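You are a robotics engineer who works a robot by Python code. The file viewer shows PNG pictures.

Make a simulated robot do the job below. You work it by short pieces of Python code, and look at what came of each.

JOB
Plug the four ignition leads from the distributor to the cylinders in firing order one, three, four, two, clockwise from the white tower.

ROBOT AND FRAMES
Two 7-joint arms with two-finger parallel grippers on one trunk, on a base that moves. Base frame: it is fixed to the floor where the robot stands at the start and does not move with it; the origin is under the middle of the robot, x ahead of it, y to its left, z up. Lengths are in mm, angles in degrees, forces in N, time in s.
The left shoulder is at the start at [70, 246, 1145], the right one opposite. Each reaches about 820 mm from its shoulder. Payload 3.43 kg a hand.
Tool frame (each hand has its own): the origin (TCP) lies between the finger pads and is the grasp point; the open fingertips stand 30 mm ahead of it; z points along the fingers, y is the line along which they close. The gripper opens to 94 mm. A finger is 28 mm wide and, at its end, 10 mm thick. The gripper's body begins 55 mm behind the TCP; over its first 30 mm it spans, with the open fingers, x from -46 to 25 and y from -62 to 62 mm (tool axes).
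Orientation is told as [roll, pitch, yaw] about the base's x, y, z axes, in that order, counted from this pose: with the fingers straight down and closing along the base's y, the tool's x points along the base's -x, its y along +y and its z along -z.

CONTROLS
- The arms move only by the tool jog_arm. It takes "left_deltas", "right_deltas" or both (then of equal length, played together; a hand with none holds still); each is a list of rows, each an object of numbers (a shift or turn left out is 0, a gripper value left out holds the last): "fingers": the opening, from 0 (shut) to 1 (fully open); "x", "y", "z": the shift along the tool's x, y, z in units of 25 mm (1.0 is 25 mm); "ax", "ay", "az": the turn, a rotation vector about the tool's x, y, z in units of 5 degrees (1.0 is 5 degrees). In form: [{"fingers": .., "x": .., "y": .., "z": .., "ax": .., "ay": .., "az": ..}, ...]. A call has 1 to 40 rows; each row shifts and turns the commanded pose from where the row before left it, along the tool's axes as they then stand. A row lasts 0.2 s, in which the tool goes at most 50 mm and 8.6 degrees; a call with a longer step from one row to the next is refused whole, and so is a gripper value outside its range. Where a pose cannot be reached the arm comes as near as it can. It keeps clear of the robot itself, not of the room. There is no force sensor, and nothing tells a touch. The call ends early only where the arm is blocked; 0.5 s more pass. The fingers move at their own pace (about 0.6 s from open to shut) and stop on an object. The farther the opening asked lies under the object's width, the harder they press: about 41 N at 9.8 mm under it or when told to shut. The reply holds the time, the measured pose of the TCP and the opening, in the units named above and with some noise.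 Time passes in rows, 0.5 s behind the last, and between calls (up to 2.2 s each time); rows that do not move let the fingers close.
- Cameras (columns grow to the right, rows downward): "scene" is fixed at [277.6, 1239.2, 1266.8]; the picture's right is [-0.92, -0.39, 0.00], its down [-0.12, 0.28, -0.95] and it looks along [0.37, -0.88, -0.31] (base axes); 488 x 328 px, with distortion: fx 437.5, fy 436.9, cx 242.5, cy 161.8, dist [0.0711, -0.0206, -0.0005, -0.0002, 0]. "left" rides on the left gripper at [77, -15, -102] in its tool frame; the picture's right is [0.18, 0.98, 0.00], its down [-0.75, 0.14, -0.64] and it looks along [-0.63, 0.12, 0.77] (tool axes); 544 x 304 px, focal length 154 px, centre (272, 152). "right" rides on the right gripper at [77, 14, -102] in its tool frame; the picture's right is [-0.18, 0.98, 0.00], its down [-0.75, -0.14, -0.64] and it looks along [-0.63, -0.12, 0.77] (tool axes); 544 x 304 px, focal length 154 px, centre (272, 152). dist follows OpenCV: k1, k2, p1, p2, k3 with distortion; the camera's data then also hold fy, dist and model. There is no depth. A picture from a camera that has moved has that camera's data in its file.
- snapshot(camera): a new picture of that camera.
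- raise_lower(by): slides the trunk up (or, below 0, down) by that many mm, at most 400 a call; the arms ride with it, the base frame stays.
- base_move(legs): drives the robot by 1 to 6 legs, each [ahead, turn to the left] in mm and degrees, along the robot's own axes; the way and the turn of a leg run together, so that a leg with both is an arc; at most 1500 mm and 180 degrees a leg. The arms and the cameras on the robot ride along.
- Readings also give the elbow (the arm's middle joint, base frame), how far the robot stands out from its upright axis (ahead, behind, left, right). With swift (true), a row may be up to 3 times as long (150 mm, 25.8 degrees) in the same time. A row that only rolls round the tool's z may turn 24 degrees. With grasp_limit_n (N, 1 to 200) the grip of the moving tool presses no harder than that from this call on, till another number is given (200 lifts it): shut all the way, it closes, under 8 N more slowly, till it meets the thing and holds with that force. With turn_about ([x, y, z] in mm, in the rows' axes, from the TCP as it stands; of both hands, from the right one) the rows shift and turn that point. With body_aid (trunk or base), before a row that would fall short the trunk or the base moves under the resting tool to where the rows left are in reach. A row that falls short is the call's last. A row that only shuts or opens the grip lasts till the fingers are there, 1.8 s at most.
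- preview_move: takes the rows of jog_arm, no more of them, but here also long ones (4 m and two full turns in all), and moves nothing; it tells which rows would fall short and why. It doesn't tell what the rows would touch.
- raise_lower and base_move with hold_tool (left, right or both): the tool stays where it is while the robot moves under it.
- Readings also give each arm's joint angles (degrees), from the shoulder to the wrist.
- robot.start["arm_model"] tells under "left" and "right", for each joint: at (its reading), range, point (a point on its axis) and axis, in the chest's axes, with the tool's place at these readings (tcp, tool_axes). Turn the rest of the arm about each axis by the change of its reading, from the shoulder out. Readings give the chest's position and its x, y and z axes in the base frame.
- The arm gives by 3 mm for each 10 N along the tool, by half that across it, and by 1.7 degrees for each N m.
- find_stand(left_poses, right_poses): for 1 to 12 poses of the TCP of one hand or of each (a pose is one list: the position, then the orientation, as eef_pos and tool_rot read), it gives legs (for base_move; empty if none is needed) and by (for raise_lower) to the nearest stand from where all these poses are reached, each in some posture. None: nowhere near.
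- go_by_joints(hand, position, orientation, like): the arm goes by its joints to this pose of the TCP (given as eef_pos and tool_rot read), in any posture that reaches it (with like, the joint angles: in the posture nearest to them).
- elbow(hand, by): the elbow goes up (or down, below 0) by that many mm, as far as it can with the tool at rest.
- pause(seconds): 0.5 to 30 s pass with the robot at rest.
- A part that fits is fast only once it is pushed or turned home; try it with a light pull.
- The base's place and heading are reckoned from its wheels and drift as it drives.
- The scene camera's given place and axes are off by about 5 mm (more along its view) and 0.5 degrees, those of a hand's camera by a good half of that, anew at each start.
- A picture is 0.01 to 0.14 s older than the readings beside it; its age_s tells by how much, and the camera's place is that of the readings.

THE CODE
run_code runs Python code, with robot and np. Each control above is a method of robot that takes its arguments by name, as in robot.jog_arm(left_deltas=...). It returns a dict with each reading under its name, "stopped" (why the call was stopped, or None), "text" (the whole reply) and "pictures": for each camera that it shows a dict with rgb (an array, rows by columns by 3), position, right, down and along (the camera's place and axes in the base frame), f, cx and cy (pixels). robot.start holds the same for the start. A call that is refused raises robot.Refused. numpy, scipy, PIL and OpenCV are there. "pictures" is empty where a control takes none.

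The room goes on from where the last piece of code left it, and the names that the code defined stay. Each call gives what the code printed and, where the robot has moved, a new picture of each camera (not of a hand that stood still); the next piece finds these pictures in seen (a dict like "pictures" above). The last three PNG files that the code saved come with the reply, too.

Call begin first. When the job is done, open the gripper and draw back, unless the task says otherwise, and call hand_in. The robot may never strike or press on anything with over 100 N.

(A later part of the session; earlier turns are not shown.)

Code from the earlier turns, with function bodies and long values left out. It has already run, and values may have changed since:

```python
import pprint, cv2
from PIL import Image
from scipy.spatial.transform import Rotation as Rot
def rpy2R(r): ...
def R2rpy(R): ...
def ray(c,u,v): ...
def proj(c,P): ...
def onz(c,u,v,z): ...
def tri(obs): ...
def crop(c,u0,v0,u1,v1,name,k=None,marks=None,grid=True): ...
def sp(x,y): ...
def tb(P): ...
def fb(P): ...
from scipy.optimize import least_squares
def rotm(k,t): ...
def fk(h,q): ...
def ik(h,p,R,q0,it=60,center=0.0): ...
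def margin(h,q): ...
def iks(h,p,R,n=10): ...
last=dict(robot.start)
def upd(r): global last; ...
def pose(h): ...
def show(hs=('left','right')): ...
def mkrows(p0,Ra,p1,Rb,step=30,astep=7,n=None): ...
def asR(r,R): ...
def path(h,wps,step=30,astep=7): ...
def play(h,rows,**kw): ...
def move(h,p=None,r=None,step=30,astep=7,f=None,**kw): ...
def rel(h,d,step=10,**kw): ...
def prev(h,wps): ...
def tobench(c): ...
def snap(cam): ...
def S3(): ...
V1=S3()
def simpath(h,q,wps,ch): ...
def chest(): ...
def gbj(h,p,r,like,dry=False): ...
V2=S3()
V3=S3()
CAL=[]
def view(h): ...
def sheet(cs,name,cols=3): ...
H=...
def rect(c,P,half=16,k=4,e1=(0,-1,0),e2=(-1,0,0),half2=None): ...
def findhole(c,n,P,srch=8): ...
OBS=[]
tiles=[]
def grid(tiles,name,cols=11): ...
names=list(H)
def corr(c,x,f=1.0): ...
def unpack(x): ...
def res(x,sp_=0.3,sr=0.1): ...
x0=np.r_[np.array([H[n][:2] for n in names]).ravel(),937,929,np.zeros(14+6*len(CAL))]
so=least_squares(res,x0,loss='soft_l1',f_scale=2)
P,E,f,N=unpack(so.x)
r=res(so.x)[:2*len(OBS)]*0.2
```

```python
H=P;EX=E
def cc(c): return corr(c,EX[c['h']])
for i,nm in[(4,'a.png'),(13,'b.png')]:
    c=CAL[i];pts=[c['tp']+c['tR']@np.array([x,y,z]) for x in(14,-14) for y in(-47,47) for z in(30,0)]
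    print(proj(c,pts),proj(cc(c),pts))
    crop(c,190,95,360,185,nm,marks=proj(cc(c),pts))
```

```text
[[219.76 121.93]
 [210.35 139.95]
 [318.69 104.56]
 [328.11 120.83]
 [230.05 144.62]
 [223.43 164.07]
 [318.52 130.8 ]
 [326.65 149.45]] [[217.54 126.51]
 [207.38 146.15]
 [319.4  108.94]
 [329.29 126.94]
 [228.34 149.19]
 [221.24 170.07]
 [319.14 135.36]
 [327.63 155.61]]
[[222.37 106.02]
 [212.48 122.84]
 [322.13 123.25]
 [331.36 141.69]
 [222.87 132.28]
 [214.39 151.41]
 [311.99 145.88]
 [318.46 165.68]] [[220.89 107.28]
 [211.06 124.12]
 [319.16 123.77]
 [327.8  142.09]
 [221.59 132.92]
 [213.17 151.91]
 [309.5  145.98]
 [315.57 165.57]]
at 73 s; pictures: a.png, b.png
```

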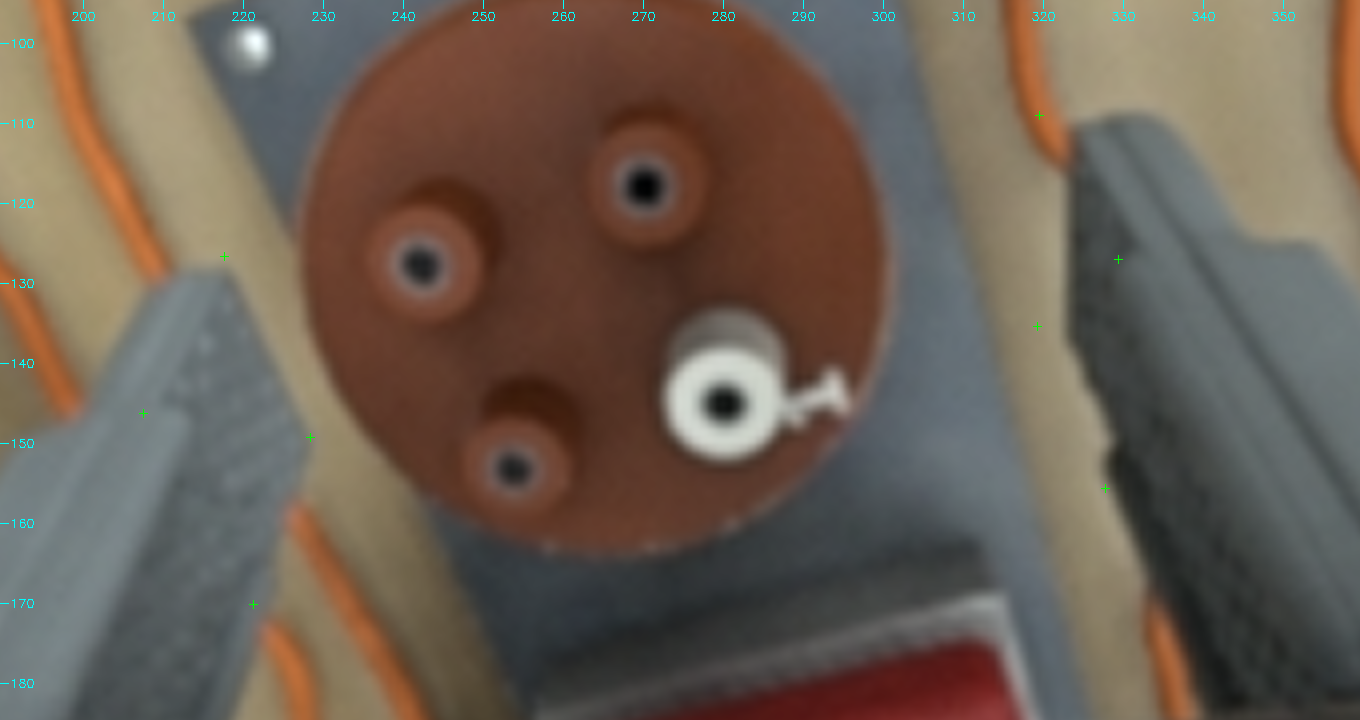

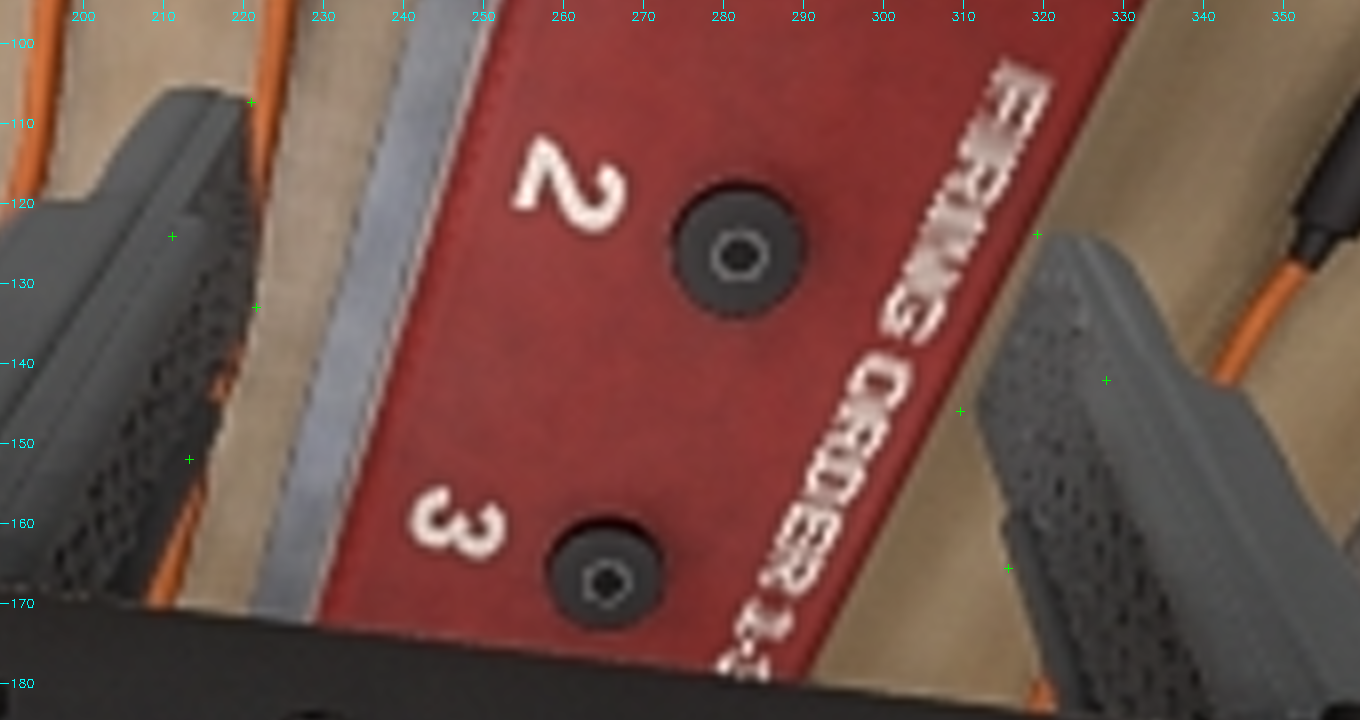

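```python
for VV in (V1,V2,V3):
    for h in('left','right'):VV[h]['h']=h
def topv(c,P,name=None,half=40,half2=None,k=8,marks=None,st=10):
    half2=half2 or half
    im,W=rect(c,P,half,k,half2=half2);im=im.copy()
    for b in range(int(np.ceil((P[1]-half)/st))*st,int(P[1]+half)+1,st):
        x=int(round((P[1]+half-b)*k));cv2.line(im,(x,0),(x,8),(0,255,255),1);cv2.putText(im,str(b),(x-12,20),0,0.35,(0,255,255),1)
    for a in range(int(np.ceil((P[0]-half2)/st))*st,int(P[0]+half2)+1,st):
        y=int(round((P[0]+half2-a)*k));cv2.line(im,(0,y),(8,y),(0,255,255),1);cv2.putText(im,str(a),(10,y+4),0,0.35,(0,255,255),1)
    for m in (marks if marks is not None else []):
        cv2.drawMarker(im,(int(round((P[1]+half-m[1])*k)),int(round((P[0]+half2-m[0])*k))),(0,255,0),cv2.MARKER_CROSS,9,1)
    if name:Image.fromarray(im).save(name)
    return im
grid([topv(cc(c),(790,375,858),half=50,k=6) for c in (CAL[13],V1['left'],V2['left'],CAL[9])],'a.png',2)
grid([topv(cc(c),(1070,360,858),half=80,k=4,st=20) for c in (CAL[13],CAL[12],CAL[14],CAL[15])],'b.png',2)
```

```text
at 73 s; pictures: a.png, b.png
```

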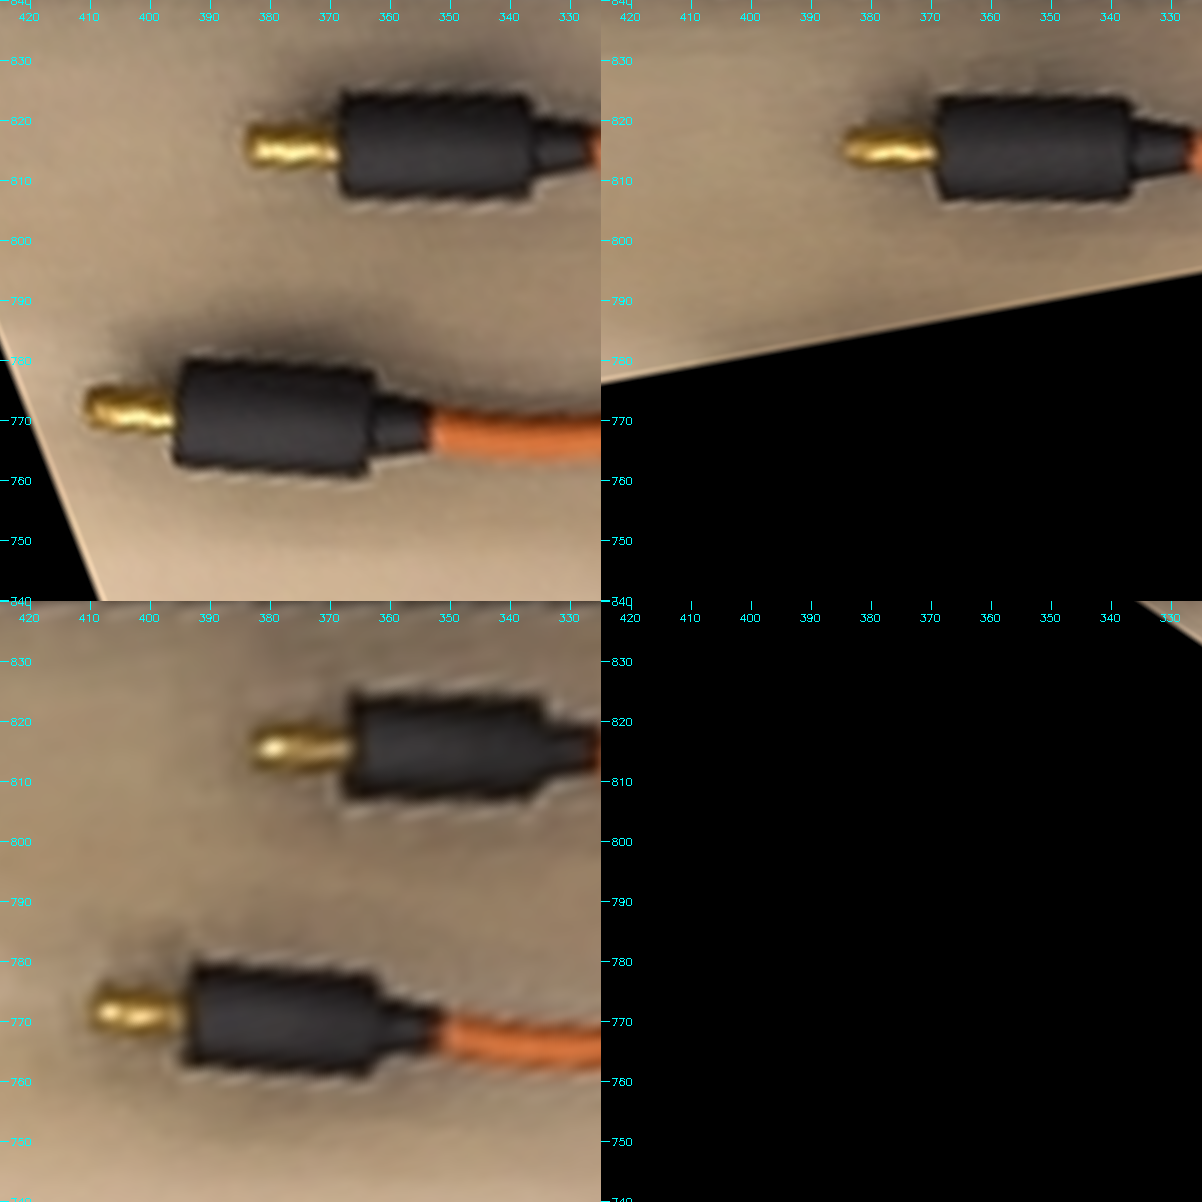

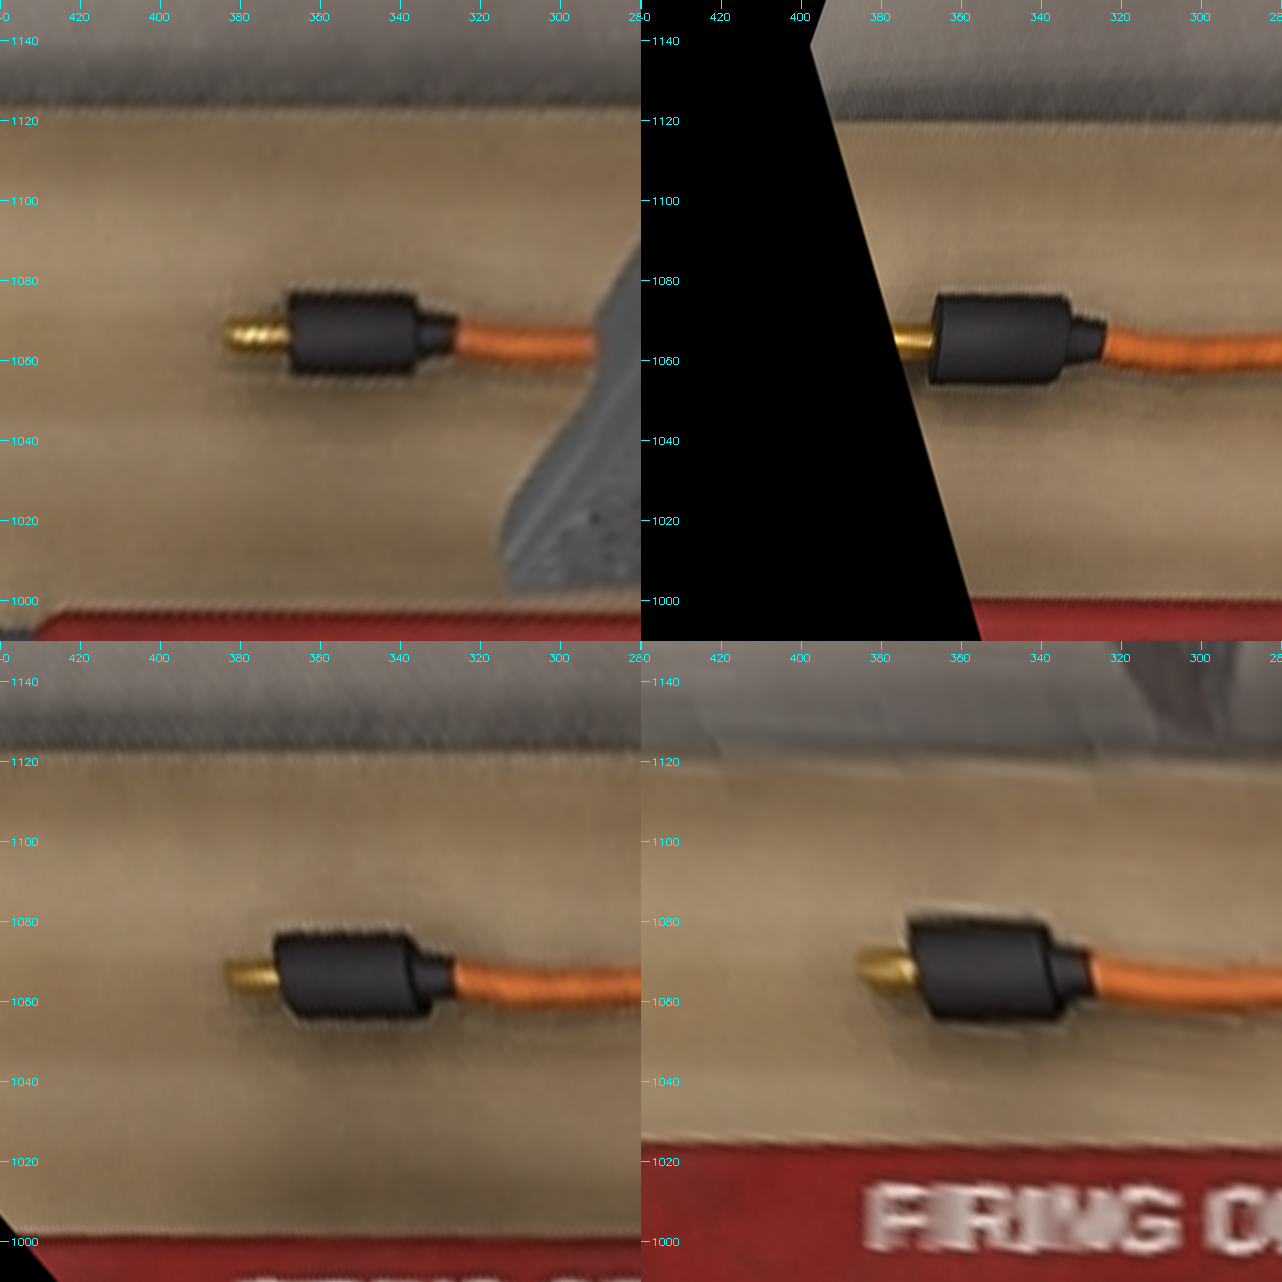

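```python
move('left',(880,130,1060),(0,-10,-90),f=0.0)
move('right',(860,-130,1080),(0,-55,90))
a=view('left');b=view('right');show()
p,R=pose('left')
pts=[p+R@np.array([x,y,z]) for x in(14,-14) for y in(0,) for z in(30,0)]
crop(a,190,85,360,185,'a.png',marks=proj(cc(a),pts))
pts=[p+R@np.array(x) for x in[(14,0,30),(14,10,30),(14,-10,30),(14,0,0),(25,50,-55),(25,-50,-55),(25,62,-55),(25,-62,-55)]]
crop(b,190,60,360,200,'b.png',marks=proj(cc(b),pts))
```

```text
left [ 879.5  130.4 1057.6] [  0.3 -10.2 -89.6] grip 0.1 q [127, 33, 64, 104, -32, -84, -5] elb [ 697.  439. 1293.]
right [ 856.7 -130.7 1080.5] [ -0.  -54.9  89.9] grip 94.3 q [134, 74, 49, 114, -10, -70, -51] elb [ 570. -454. 1202.]
chest [ 413.9   61.1 1146. ] hd 0.0 t 77.4
at 77 s; pictures: scene, right, left, a.png, b.png
```

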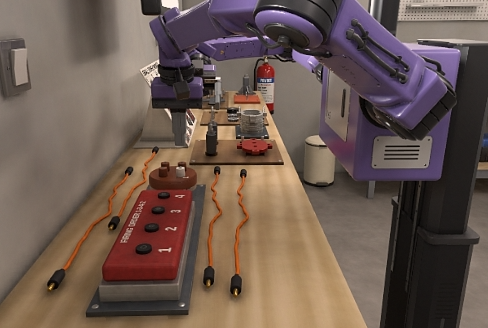

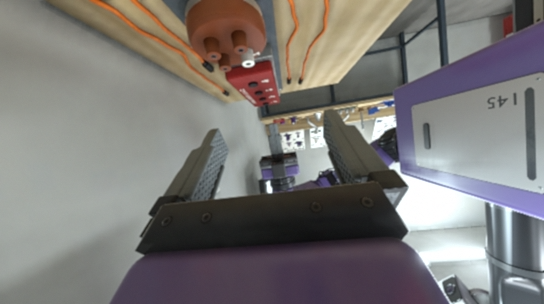

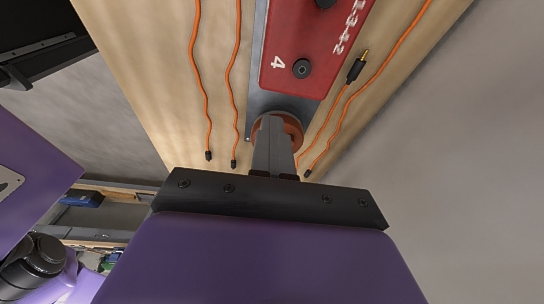

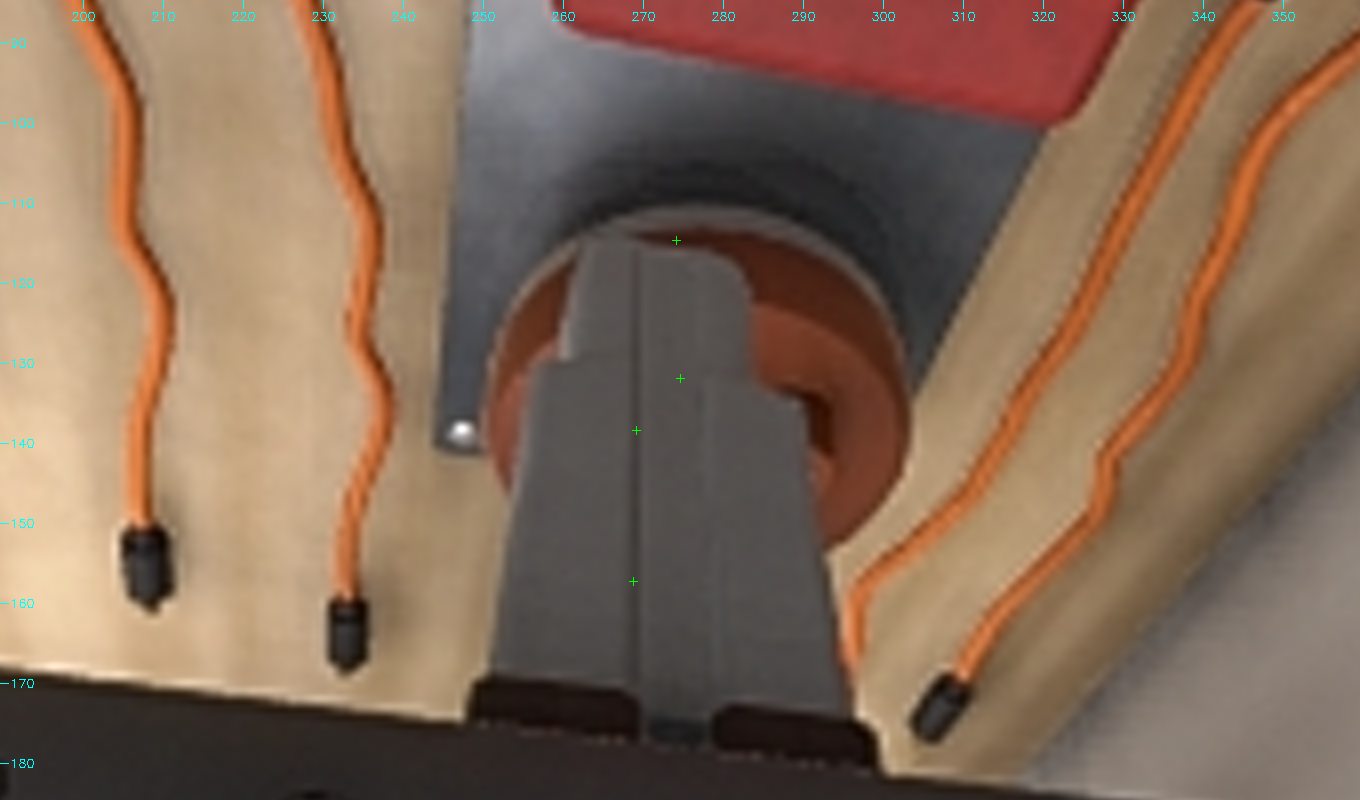

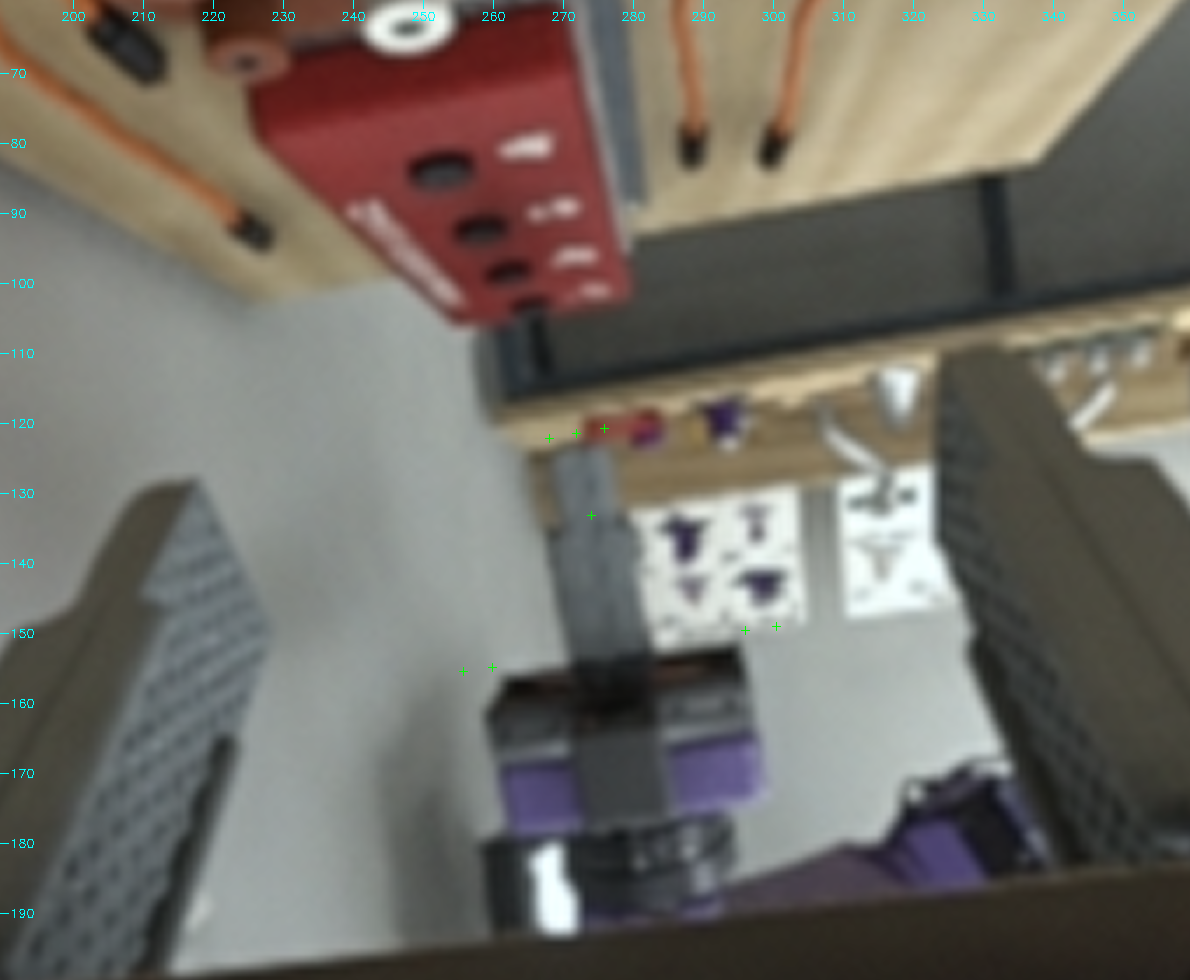

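```python
def goto(h,p,r=None,tol=0.7,n=3,**kw):
    R=asR(r,pose(h)[1]);r_=move(h,p,R,**kw)
    for i in range(n):
        if r_.get('stopped'):break
        pp,RR=pose(h)
        if np.linalg.norm(pp-p)<tol and np.degrees(Rot.from_matrix(RR.T@R).magnitude())<0.5:break
        r_=move(h,p,R)
    return r_
def grip(h,w,n=3,**kw):
    return play(h,[dict(fingers=w/94)]+[{}]*n,**kw)
TH=30;ZB=850.;SF=30.5
def pickpose(F,d,th=TH,clear=1.5,sf=SF,roll=0):
    # F: plug front face centre, d: unit pin direction (horizontal)
    d=np.array([d[0],d[1],0.]);d/=np.linalg.norm(d)
    yaw=np.degrees(np.arctan2(-d[1],-d[0]));R=rpy2R([0,th,yaw])
    t=np.radians(th);dep=14*np.sin(t)+30*np.cos(t)
    Fp=np.array([F[0],F[1],ZB+8.5]);off=-sf*d+np.array([0,0,dep+clear-8.5])
    Q=Rot.from_rotvec(np.radians(roll)*d).as_matrix()
    return Fp+Q@off,Q@R
move('left',(860,280,1100),(0,-30,-50))
p,R=pickpose((813,-210),(0,-1))
prev('right',[(p+[0,0,130],R),(p+[0,0,40],R),(p,R)])
move('right',p+[0,0,130],R,f=0.4)
goto('right',p+[0,0,45],R)
a=view('right');show()
topv(cc(a),(813,-200,858.5),'a.png',half=60,half2=40,k=8)
```

```text
every row is in reach
left [ 862.5  278.8 1101.2] [ -0.  -29.7 -50.4] grip 0.1 q [146, 74, 52, 125, -45, -78, 19] elb [ 557.  581. 1222.]
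right [ 812.4 -180.2  928.7] [-0.2 29.8 90.3] grip 38.1 q [137, 25, 32, 124, -51, -85, 7] elb [ 686. -295. 1324.]
chest [ 414.9   61.2 1145.2] hd 0.0 t 86.0
at 86 s; pictures: scene, right, left, a.png
```

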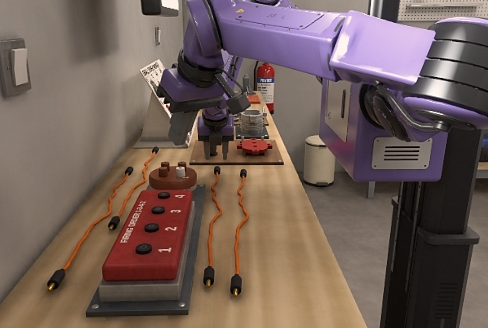

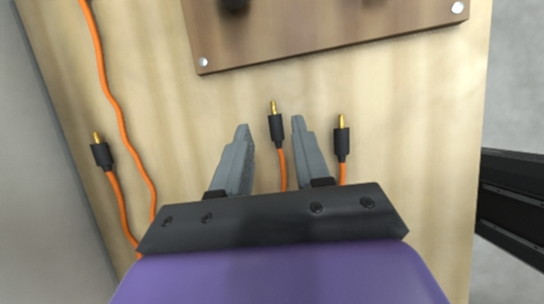

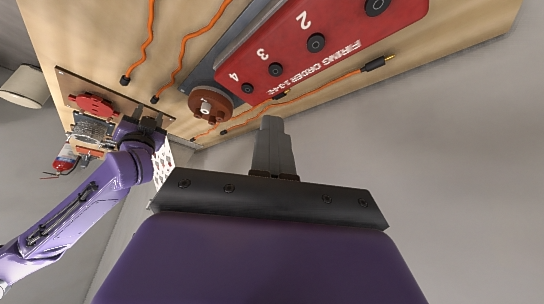

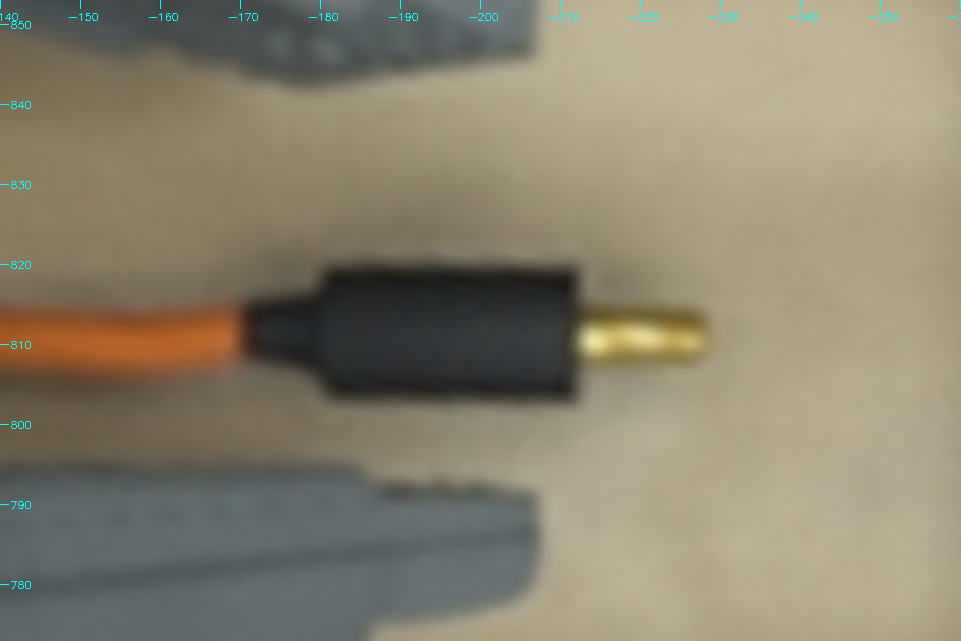

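```python
ZB=850.3
p,R=pickpose((811.3,-212.3),(0,-1))
goto('right',p+[0,0,8],R,step=15)
goto('right',p,R,step=4,n=1)
a=view('right');show(['right'])
grip('right',0,4)
b=view('right');show(['right'])
grid([topv(cc(c),(813,-200,858.5),half=50,half2=30,k=7) for c in(a,b)],'a.png',2)
```

```text
right [ 812.2 -183.   883.7] [-0.1 30.3 90.2] grip 38.1 q [130, 23, 30, 122, -58, -81, 10] elb [ 709. -284. 1304.]
chest [ 414.1   61.5 1144.8] hd 0.0 t 90.3
right [ 812.2 -183.   883.5] [-0.1 30.3 90.2] grip 16.5 q [130, 23, 30, 122, -58, -81, 10] elb [ 709. -285. 1301.]
chest [ 414.    61.4 1144.8] hd 0.0 t 91.6
at 92 s; pictures: scene, right, a.png
```

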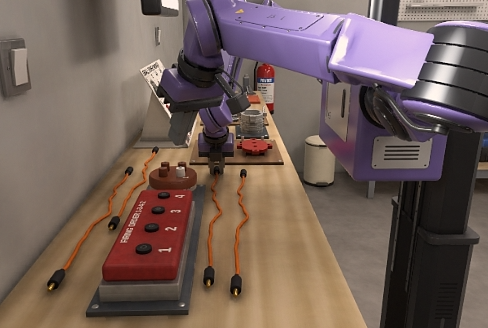

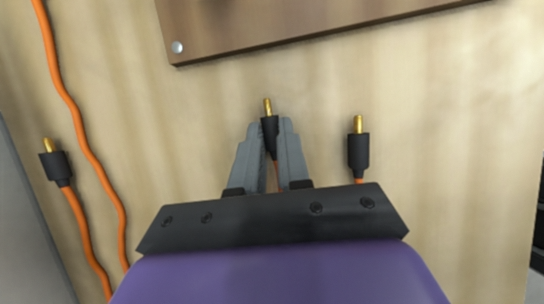

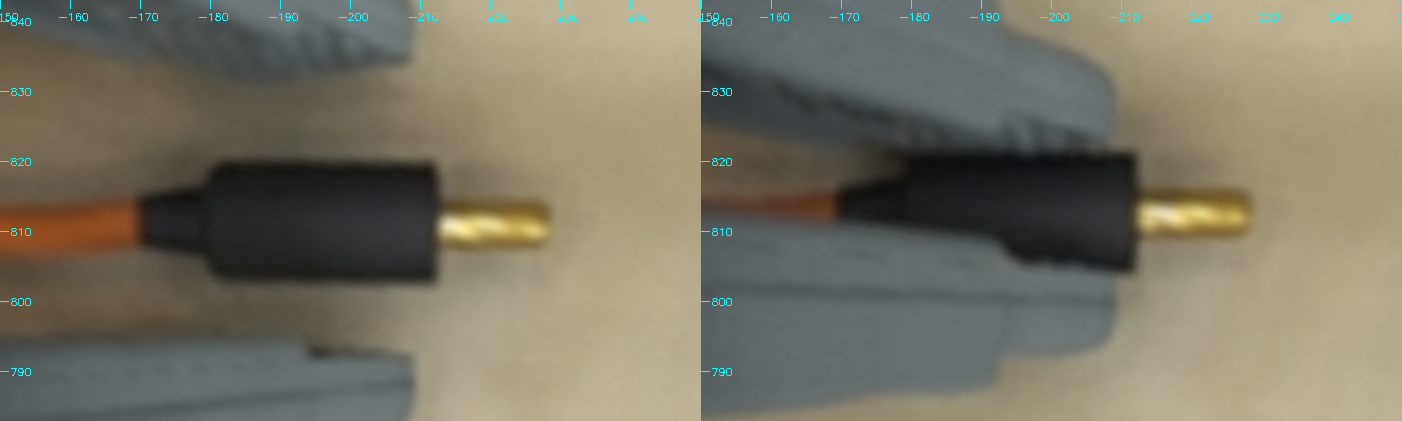

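```python
def setheld(h,c,F,d):
    global HELD
    d=np.array(d,float);d/=np.linalg.norm(d)
    HELD[h]=(c['tR'].T@(np.array(F)-c['tp']),c['tR'].T@d);print('held',HELD[h])
HELD={}
setheld('right',b,(812.5,-212.0,858.8),(0,-1,0))
def inspose(h,Ftarget,yaw):
    F,d=HELD[h];R=rpy2R([0,TH-90,yaw]);dw=R@d
    ax=np.cross(dw,[0,0,-1]);R=Rot.from_rotvec(ax/max(1e-9,np.linalg.norm(ax))*np.arcsin(np.linalg.norm(ax))).as_matrix()@R
    return np.array(Ftarget)-R@F,R
p1,R1=inspose('right',H['t1']+[0,0,46],70)
print(p1,R2rpy(R1))
p,R=pose('right')
wps=[(p+[0,5,50],R),((830,-130,1010),(0,0,90)),((860,-70,1030),R1),(p1,R1)]
prev('right',wps)
play('right',path('right',wps,step=20,astep=6));show()
```

```text
held (array([12.61, -0.17, 35.98]), array([0.86, 0.  , 0.5 ]))
[ 884.93  -11.07 1013.55] [ -0.5  -59.7   70.43]
every row is in reach
left [ 862.4  278.5 1101.3] [ -0.  -29.7 -50.4] grip 0.1 q [144, 74, 55, 125, -46, -79, 20] elb [ 560.  579. 1219.]
right [ 884.   -10.8 1014.9] [ -1.  -60.   70.9] grip 16.4 q [120, 59, 51, 124, -41, -17, -40] elb [ 637. -425. 1217.]
chest [ 413.9   61.  1144.9] hd 0.0 t 97.1
at 97 s; pictures: scene, right
```

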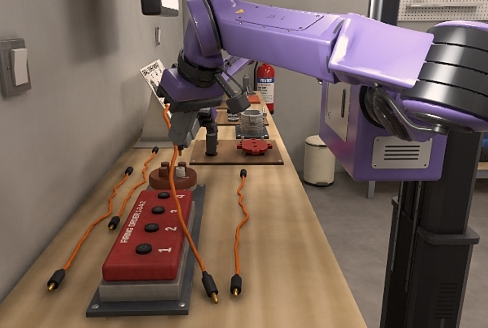

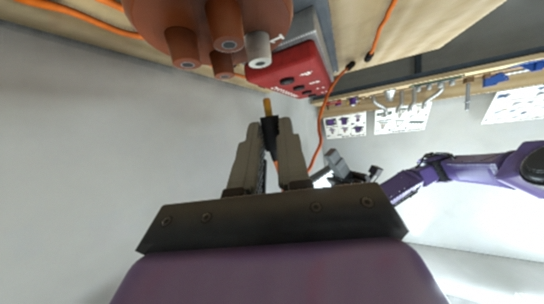

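```python
wps=[((770,260,1100),(0,-30,-55)),((770,100,1060),(0,-45,-60)),((795,10,985),(0,-45,-60))]
prev('left',wps)
play('left',path('left',wps,step=25))
p1,R1=inspose('right',H['t1']+[0,0,24],70)
goto('right',p1,R1,step=10)
robot.pause(seconds=0.5)
a=view('right');b=view('left');show()
def heldw(h,c=None):
    p,R=(c['tp'],c['tR']) if c is not None else pose(h);F,d=HELD[h];return p+R@F,R@d
def sidev(c,P,half=22,half2=35,k=10,F=None,d=None,hole=None):
    w=np.array(P)-c['position'];w[2]=0;w/=np.linalg.norm(w);e1=np.array([w[1],-w[0],0])
    im,W=rect(c,P,half,k,e1=e1,e2=(0,0,-1),half2=half2);im=im.copy()
    def px(Q):
        o=c['position'];t=((P-o)@w)/((Q-o)@w);X=o+(Q-o)*t-P;return (int(round((X@e1+half)*k)),int(round((half2-X[2])*k)))
    if F is not None:
        n=np.cross(d,F-c['position']);n/=np.linalg.norm(n)
        for s_,r_ in[(16,0),(14,3.3),(14,-3.3),(7,3.3),(7,-3.3),(0,8.5),(0,-8.5),(-16,8.5),(-16,-8.5),(-32,8.5),(-32,-8.5)]:
            cv2.drawMarker(im,px(F+s_*d+r_*n),(0,255,0),cv2.MARKER_CROSS,7,1)
    if hole is not None:
        rr=10.5 if hole[2]>932 else 12.5
        for t in np.linspace(0,2*np.pi,13)[:-1]:
            for r_ in(3.7,rr):cv2.circle(im,px(hole+r_*np.array([np.cos(t),np.sin(t),0])),1,(0,255,255),-1)
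    cv2.putText(im,f"right={e1[:2].round(2)}",(2,12),0,0.45,(255,255,0),1)
    return im
def look(h,n,cs,name='a.png',k=11):
    own=[c for c in cs if c['h']==h][0];F,d=heldw(h,own)
    grid([sidev(cc(c),H[n]+[0,0,25],F=F,d=d,hole=H[n],k=k,half=26,half2=42) for c in cs],name,len(cs))
    print('tip-hole',F+16*d-H[n],'d',d.round(3))
look('right','t1',[a,b])
```

```text
left hand would fall short: row 3, 4, 5, 6 (row 3: joint 4 at its end (1 is at the shoulder); short by 27.0 mm and 3.0 degrees; another posture of the arm reaches the last pose; with body_aid the robot looks for a place from which the rows are in reach)
left [ 769.6  237.9 1093.9] [ -0.4 -32.2 -55.5] grip 0.1 q [150, 84, 55, 144, -46, -80, 28] elb [ 530.  591. 1185.]
right [886.   -9.2 991.2] [ -0.4 -59.7  70.1] grip 16.4 q [116, 59, 51, 123, -42, -15, -42] elb [ 646. -421. 1204.]
chest [ 414.    61.3 1144.9] hd 0.0 t 102.5
tip-hole [1.12 1.86 7.65] d [-0.  0. -1.]
at 103 s; pictures: scene, right, left, a.png
```

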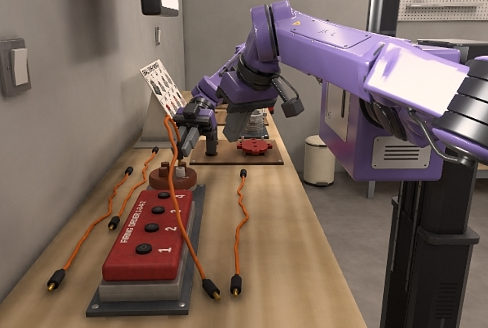

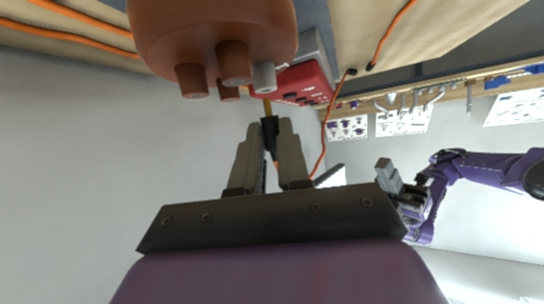

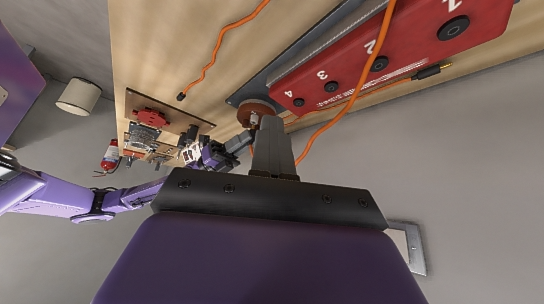

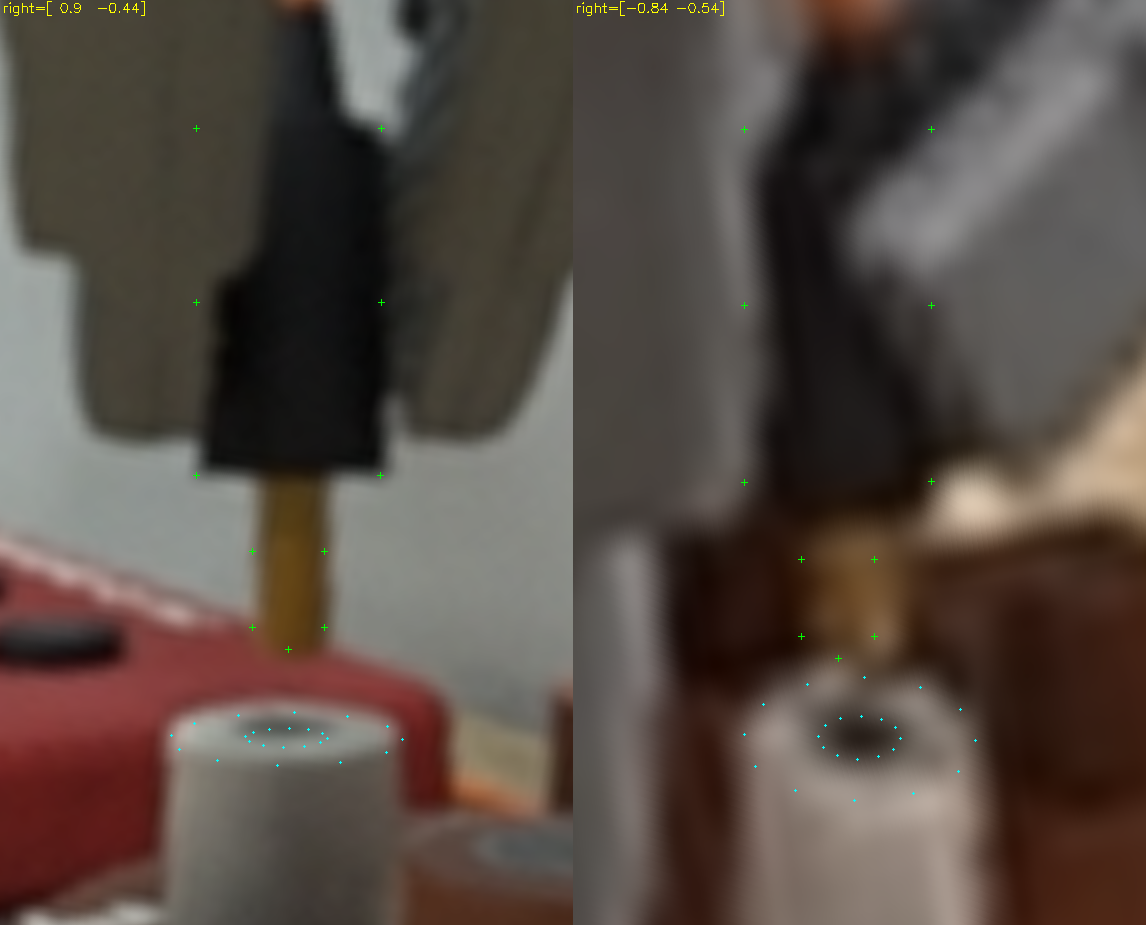

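```python
def safe(h,wps,step=25,astep=7,f=None):
    t=robot.preview_move(**{h+'_deltas':path(h,wps,60,15)})['text']
    if 'every row is in reach' not in t:
        print('NOT MOVED:',t);return False
    rows=path(h,wps,step,astep)
    if f is not None: rows[0]['fingers']=f
    r=play(h,rows);p,R=pose(h)
    if wps[-1][0] is not None and np.linalg.norm(p-wps[-1][0])>6: print('SHORT',p,r['text']);return False
    return not r.get('stopped')
ok=safe('left',[((780,200,1060),(0,-15,-60)),((785,80,1020),(0,-25,-60)),((795,10,985),(0,-42,-60))])
robot.pause(seconds=0.5)
a=view('right');b=view('left');show()
look('right','t1',[a,b])
```

```text
left [795.5   9.  987.8] [ -0.  -41.9 -60.2] grip 0.1 q [124, 27, 60, 132, -108, -37, 73] elb [ 718.  418. 1280.]
right [886.3  -9.  991. ] [ -0.1 -59.6  69.9] grip 16.4 q [116, 58, 51, 123, -42, -15, -42] elb [ 645. -420. 1203.]
chest [ 415.4   61.5 1145.5] hd 0.0 t 106.2
tip-hole [1.27 2.02 7.41] d [-0. -0. -1.]
at 107 s; pictures: scene, left, a.png
```

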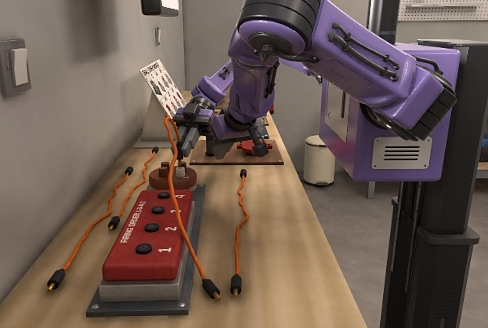

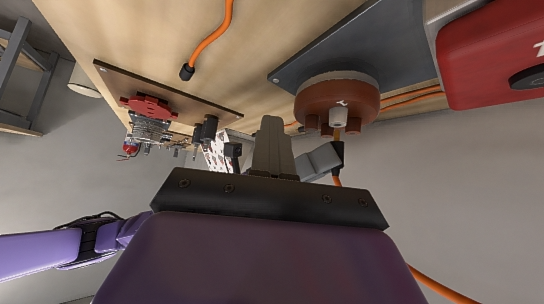

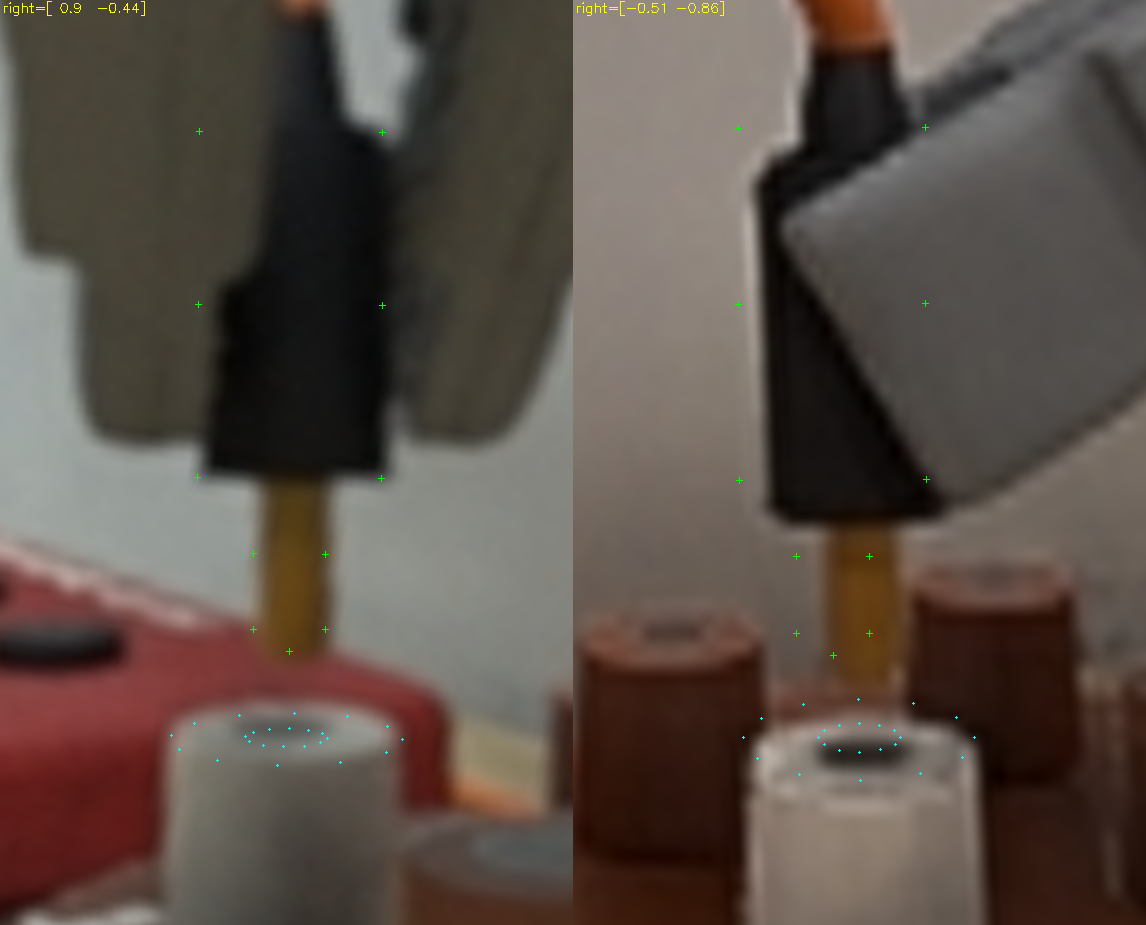

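```python
def tweak(h,dp=(0,0,0),lean=(0,0),step=3,wait=2):
    p,R=pose(h);F,d=heldw(h);tip=F+16*d
    Q=Rot.from_rotvec(np.radians(np.cross([0,0,1],[lean[0],lean[1],0]))).as_matrix()
    p1=tip+Q@(p-tip)+np.array(dp,float)
    return play(h,mkrows(p,R,p1,Q@R,step,1.5)+[{}]*wait)
def solve2(e1,v1,e2,v2): return np.linalg.solve(np.array([e1,e2]),np.array([v1,v2]))
def both(h,n,name='a.png'):
    o='left' if h=='right' else 'right'
    a=view(h);b=view(o);look(h,n,[a,b],name);p,R=pose(h);print(h,p.round(1),R2rpy(R).round(1),last[h+'_grip_width']);return a,b
tweak('right',(-0.75,0.85,-3),lean=2.0*np.array([-0.34,-0.94]))
a,b=both('right','t1')
```

```text
tip-hole [1.5  0.51 4.46] d [ 0.01  0.03 -1.  ]
right [886.  -11.7 987.3] [ -0.3 -61.3  70.1] 16.4
at 108 s; pictures: scene, right, a.png
```

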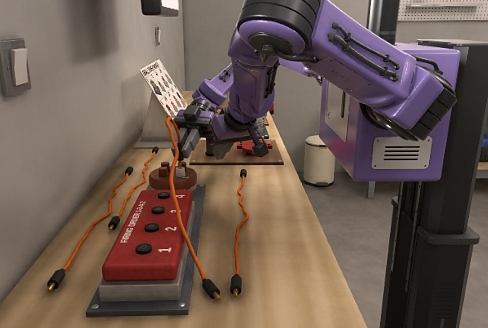

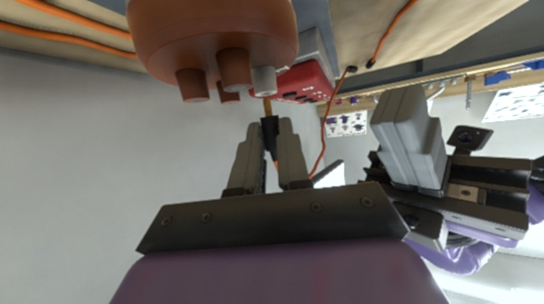

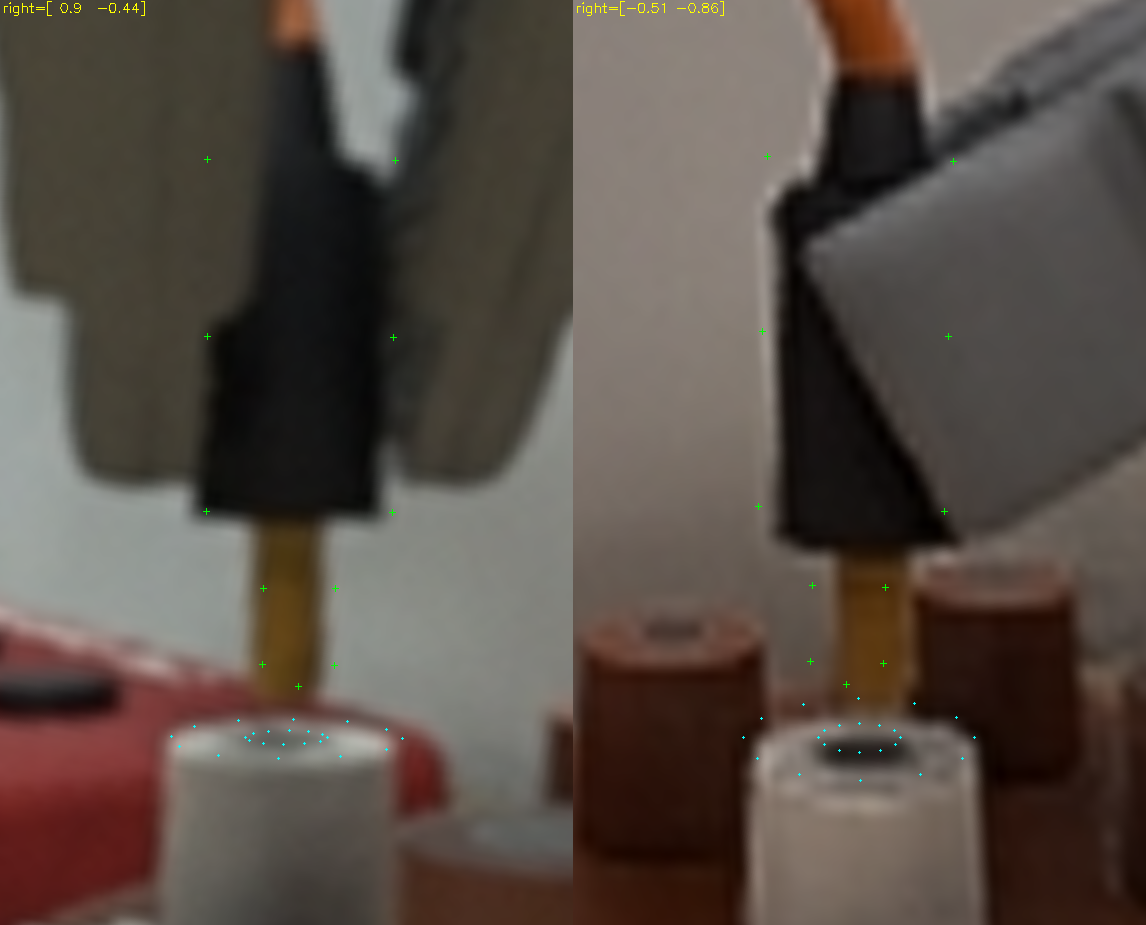

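```python
tweak('right',(-0.16,1.26,-1))
a,b=both('right','t1')
```

```text
tip-hole [1.15 1.78 4.06] d [ 0.01  0.03 -1.  ]
right [885.6 -10.5 986.9] [ -0.3 -61.3  70. ] 16.4
at 108 s; pictures: scene, a.png
```

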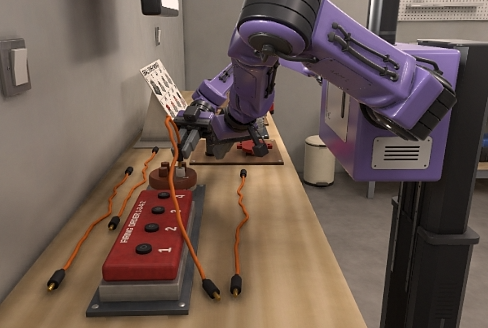

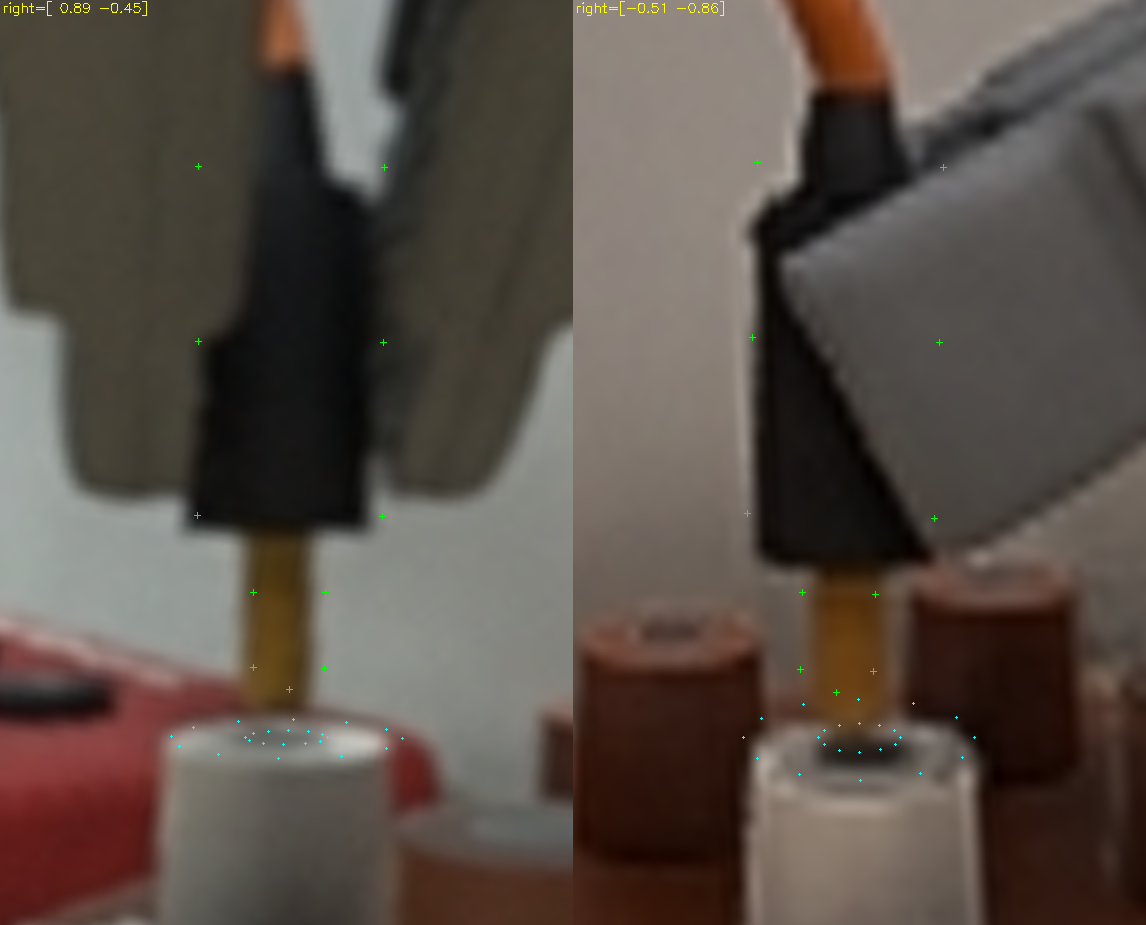

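```python
tweak('right',(-0.3,-0.55,0),wait=4)
a,b=both('right','t1')
```

```text
tip-hole [0.38 1.25 3.26] d [ 0.01  0.03 -1.  ]
right [884.9 -11.  986.1] [ -0.2 -61.3  70. ] 16.4
at 109 s; pictures: scene, a.png
```

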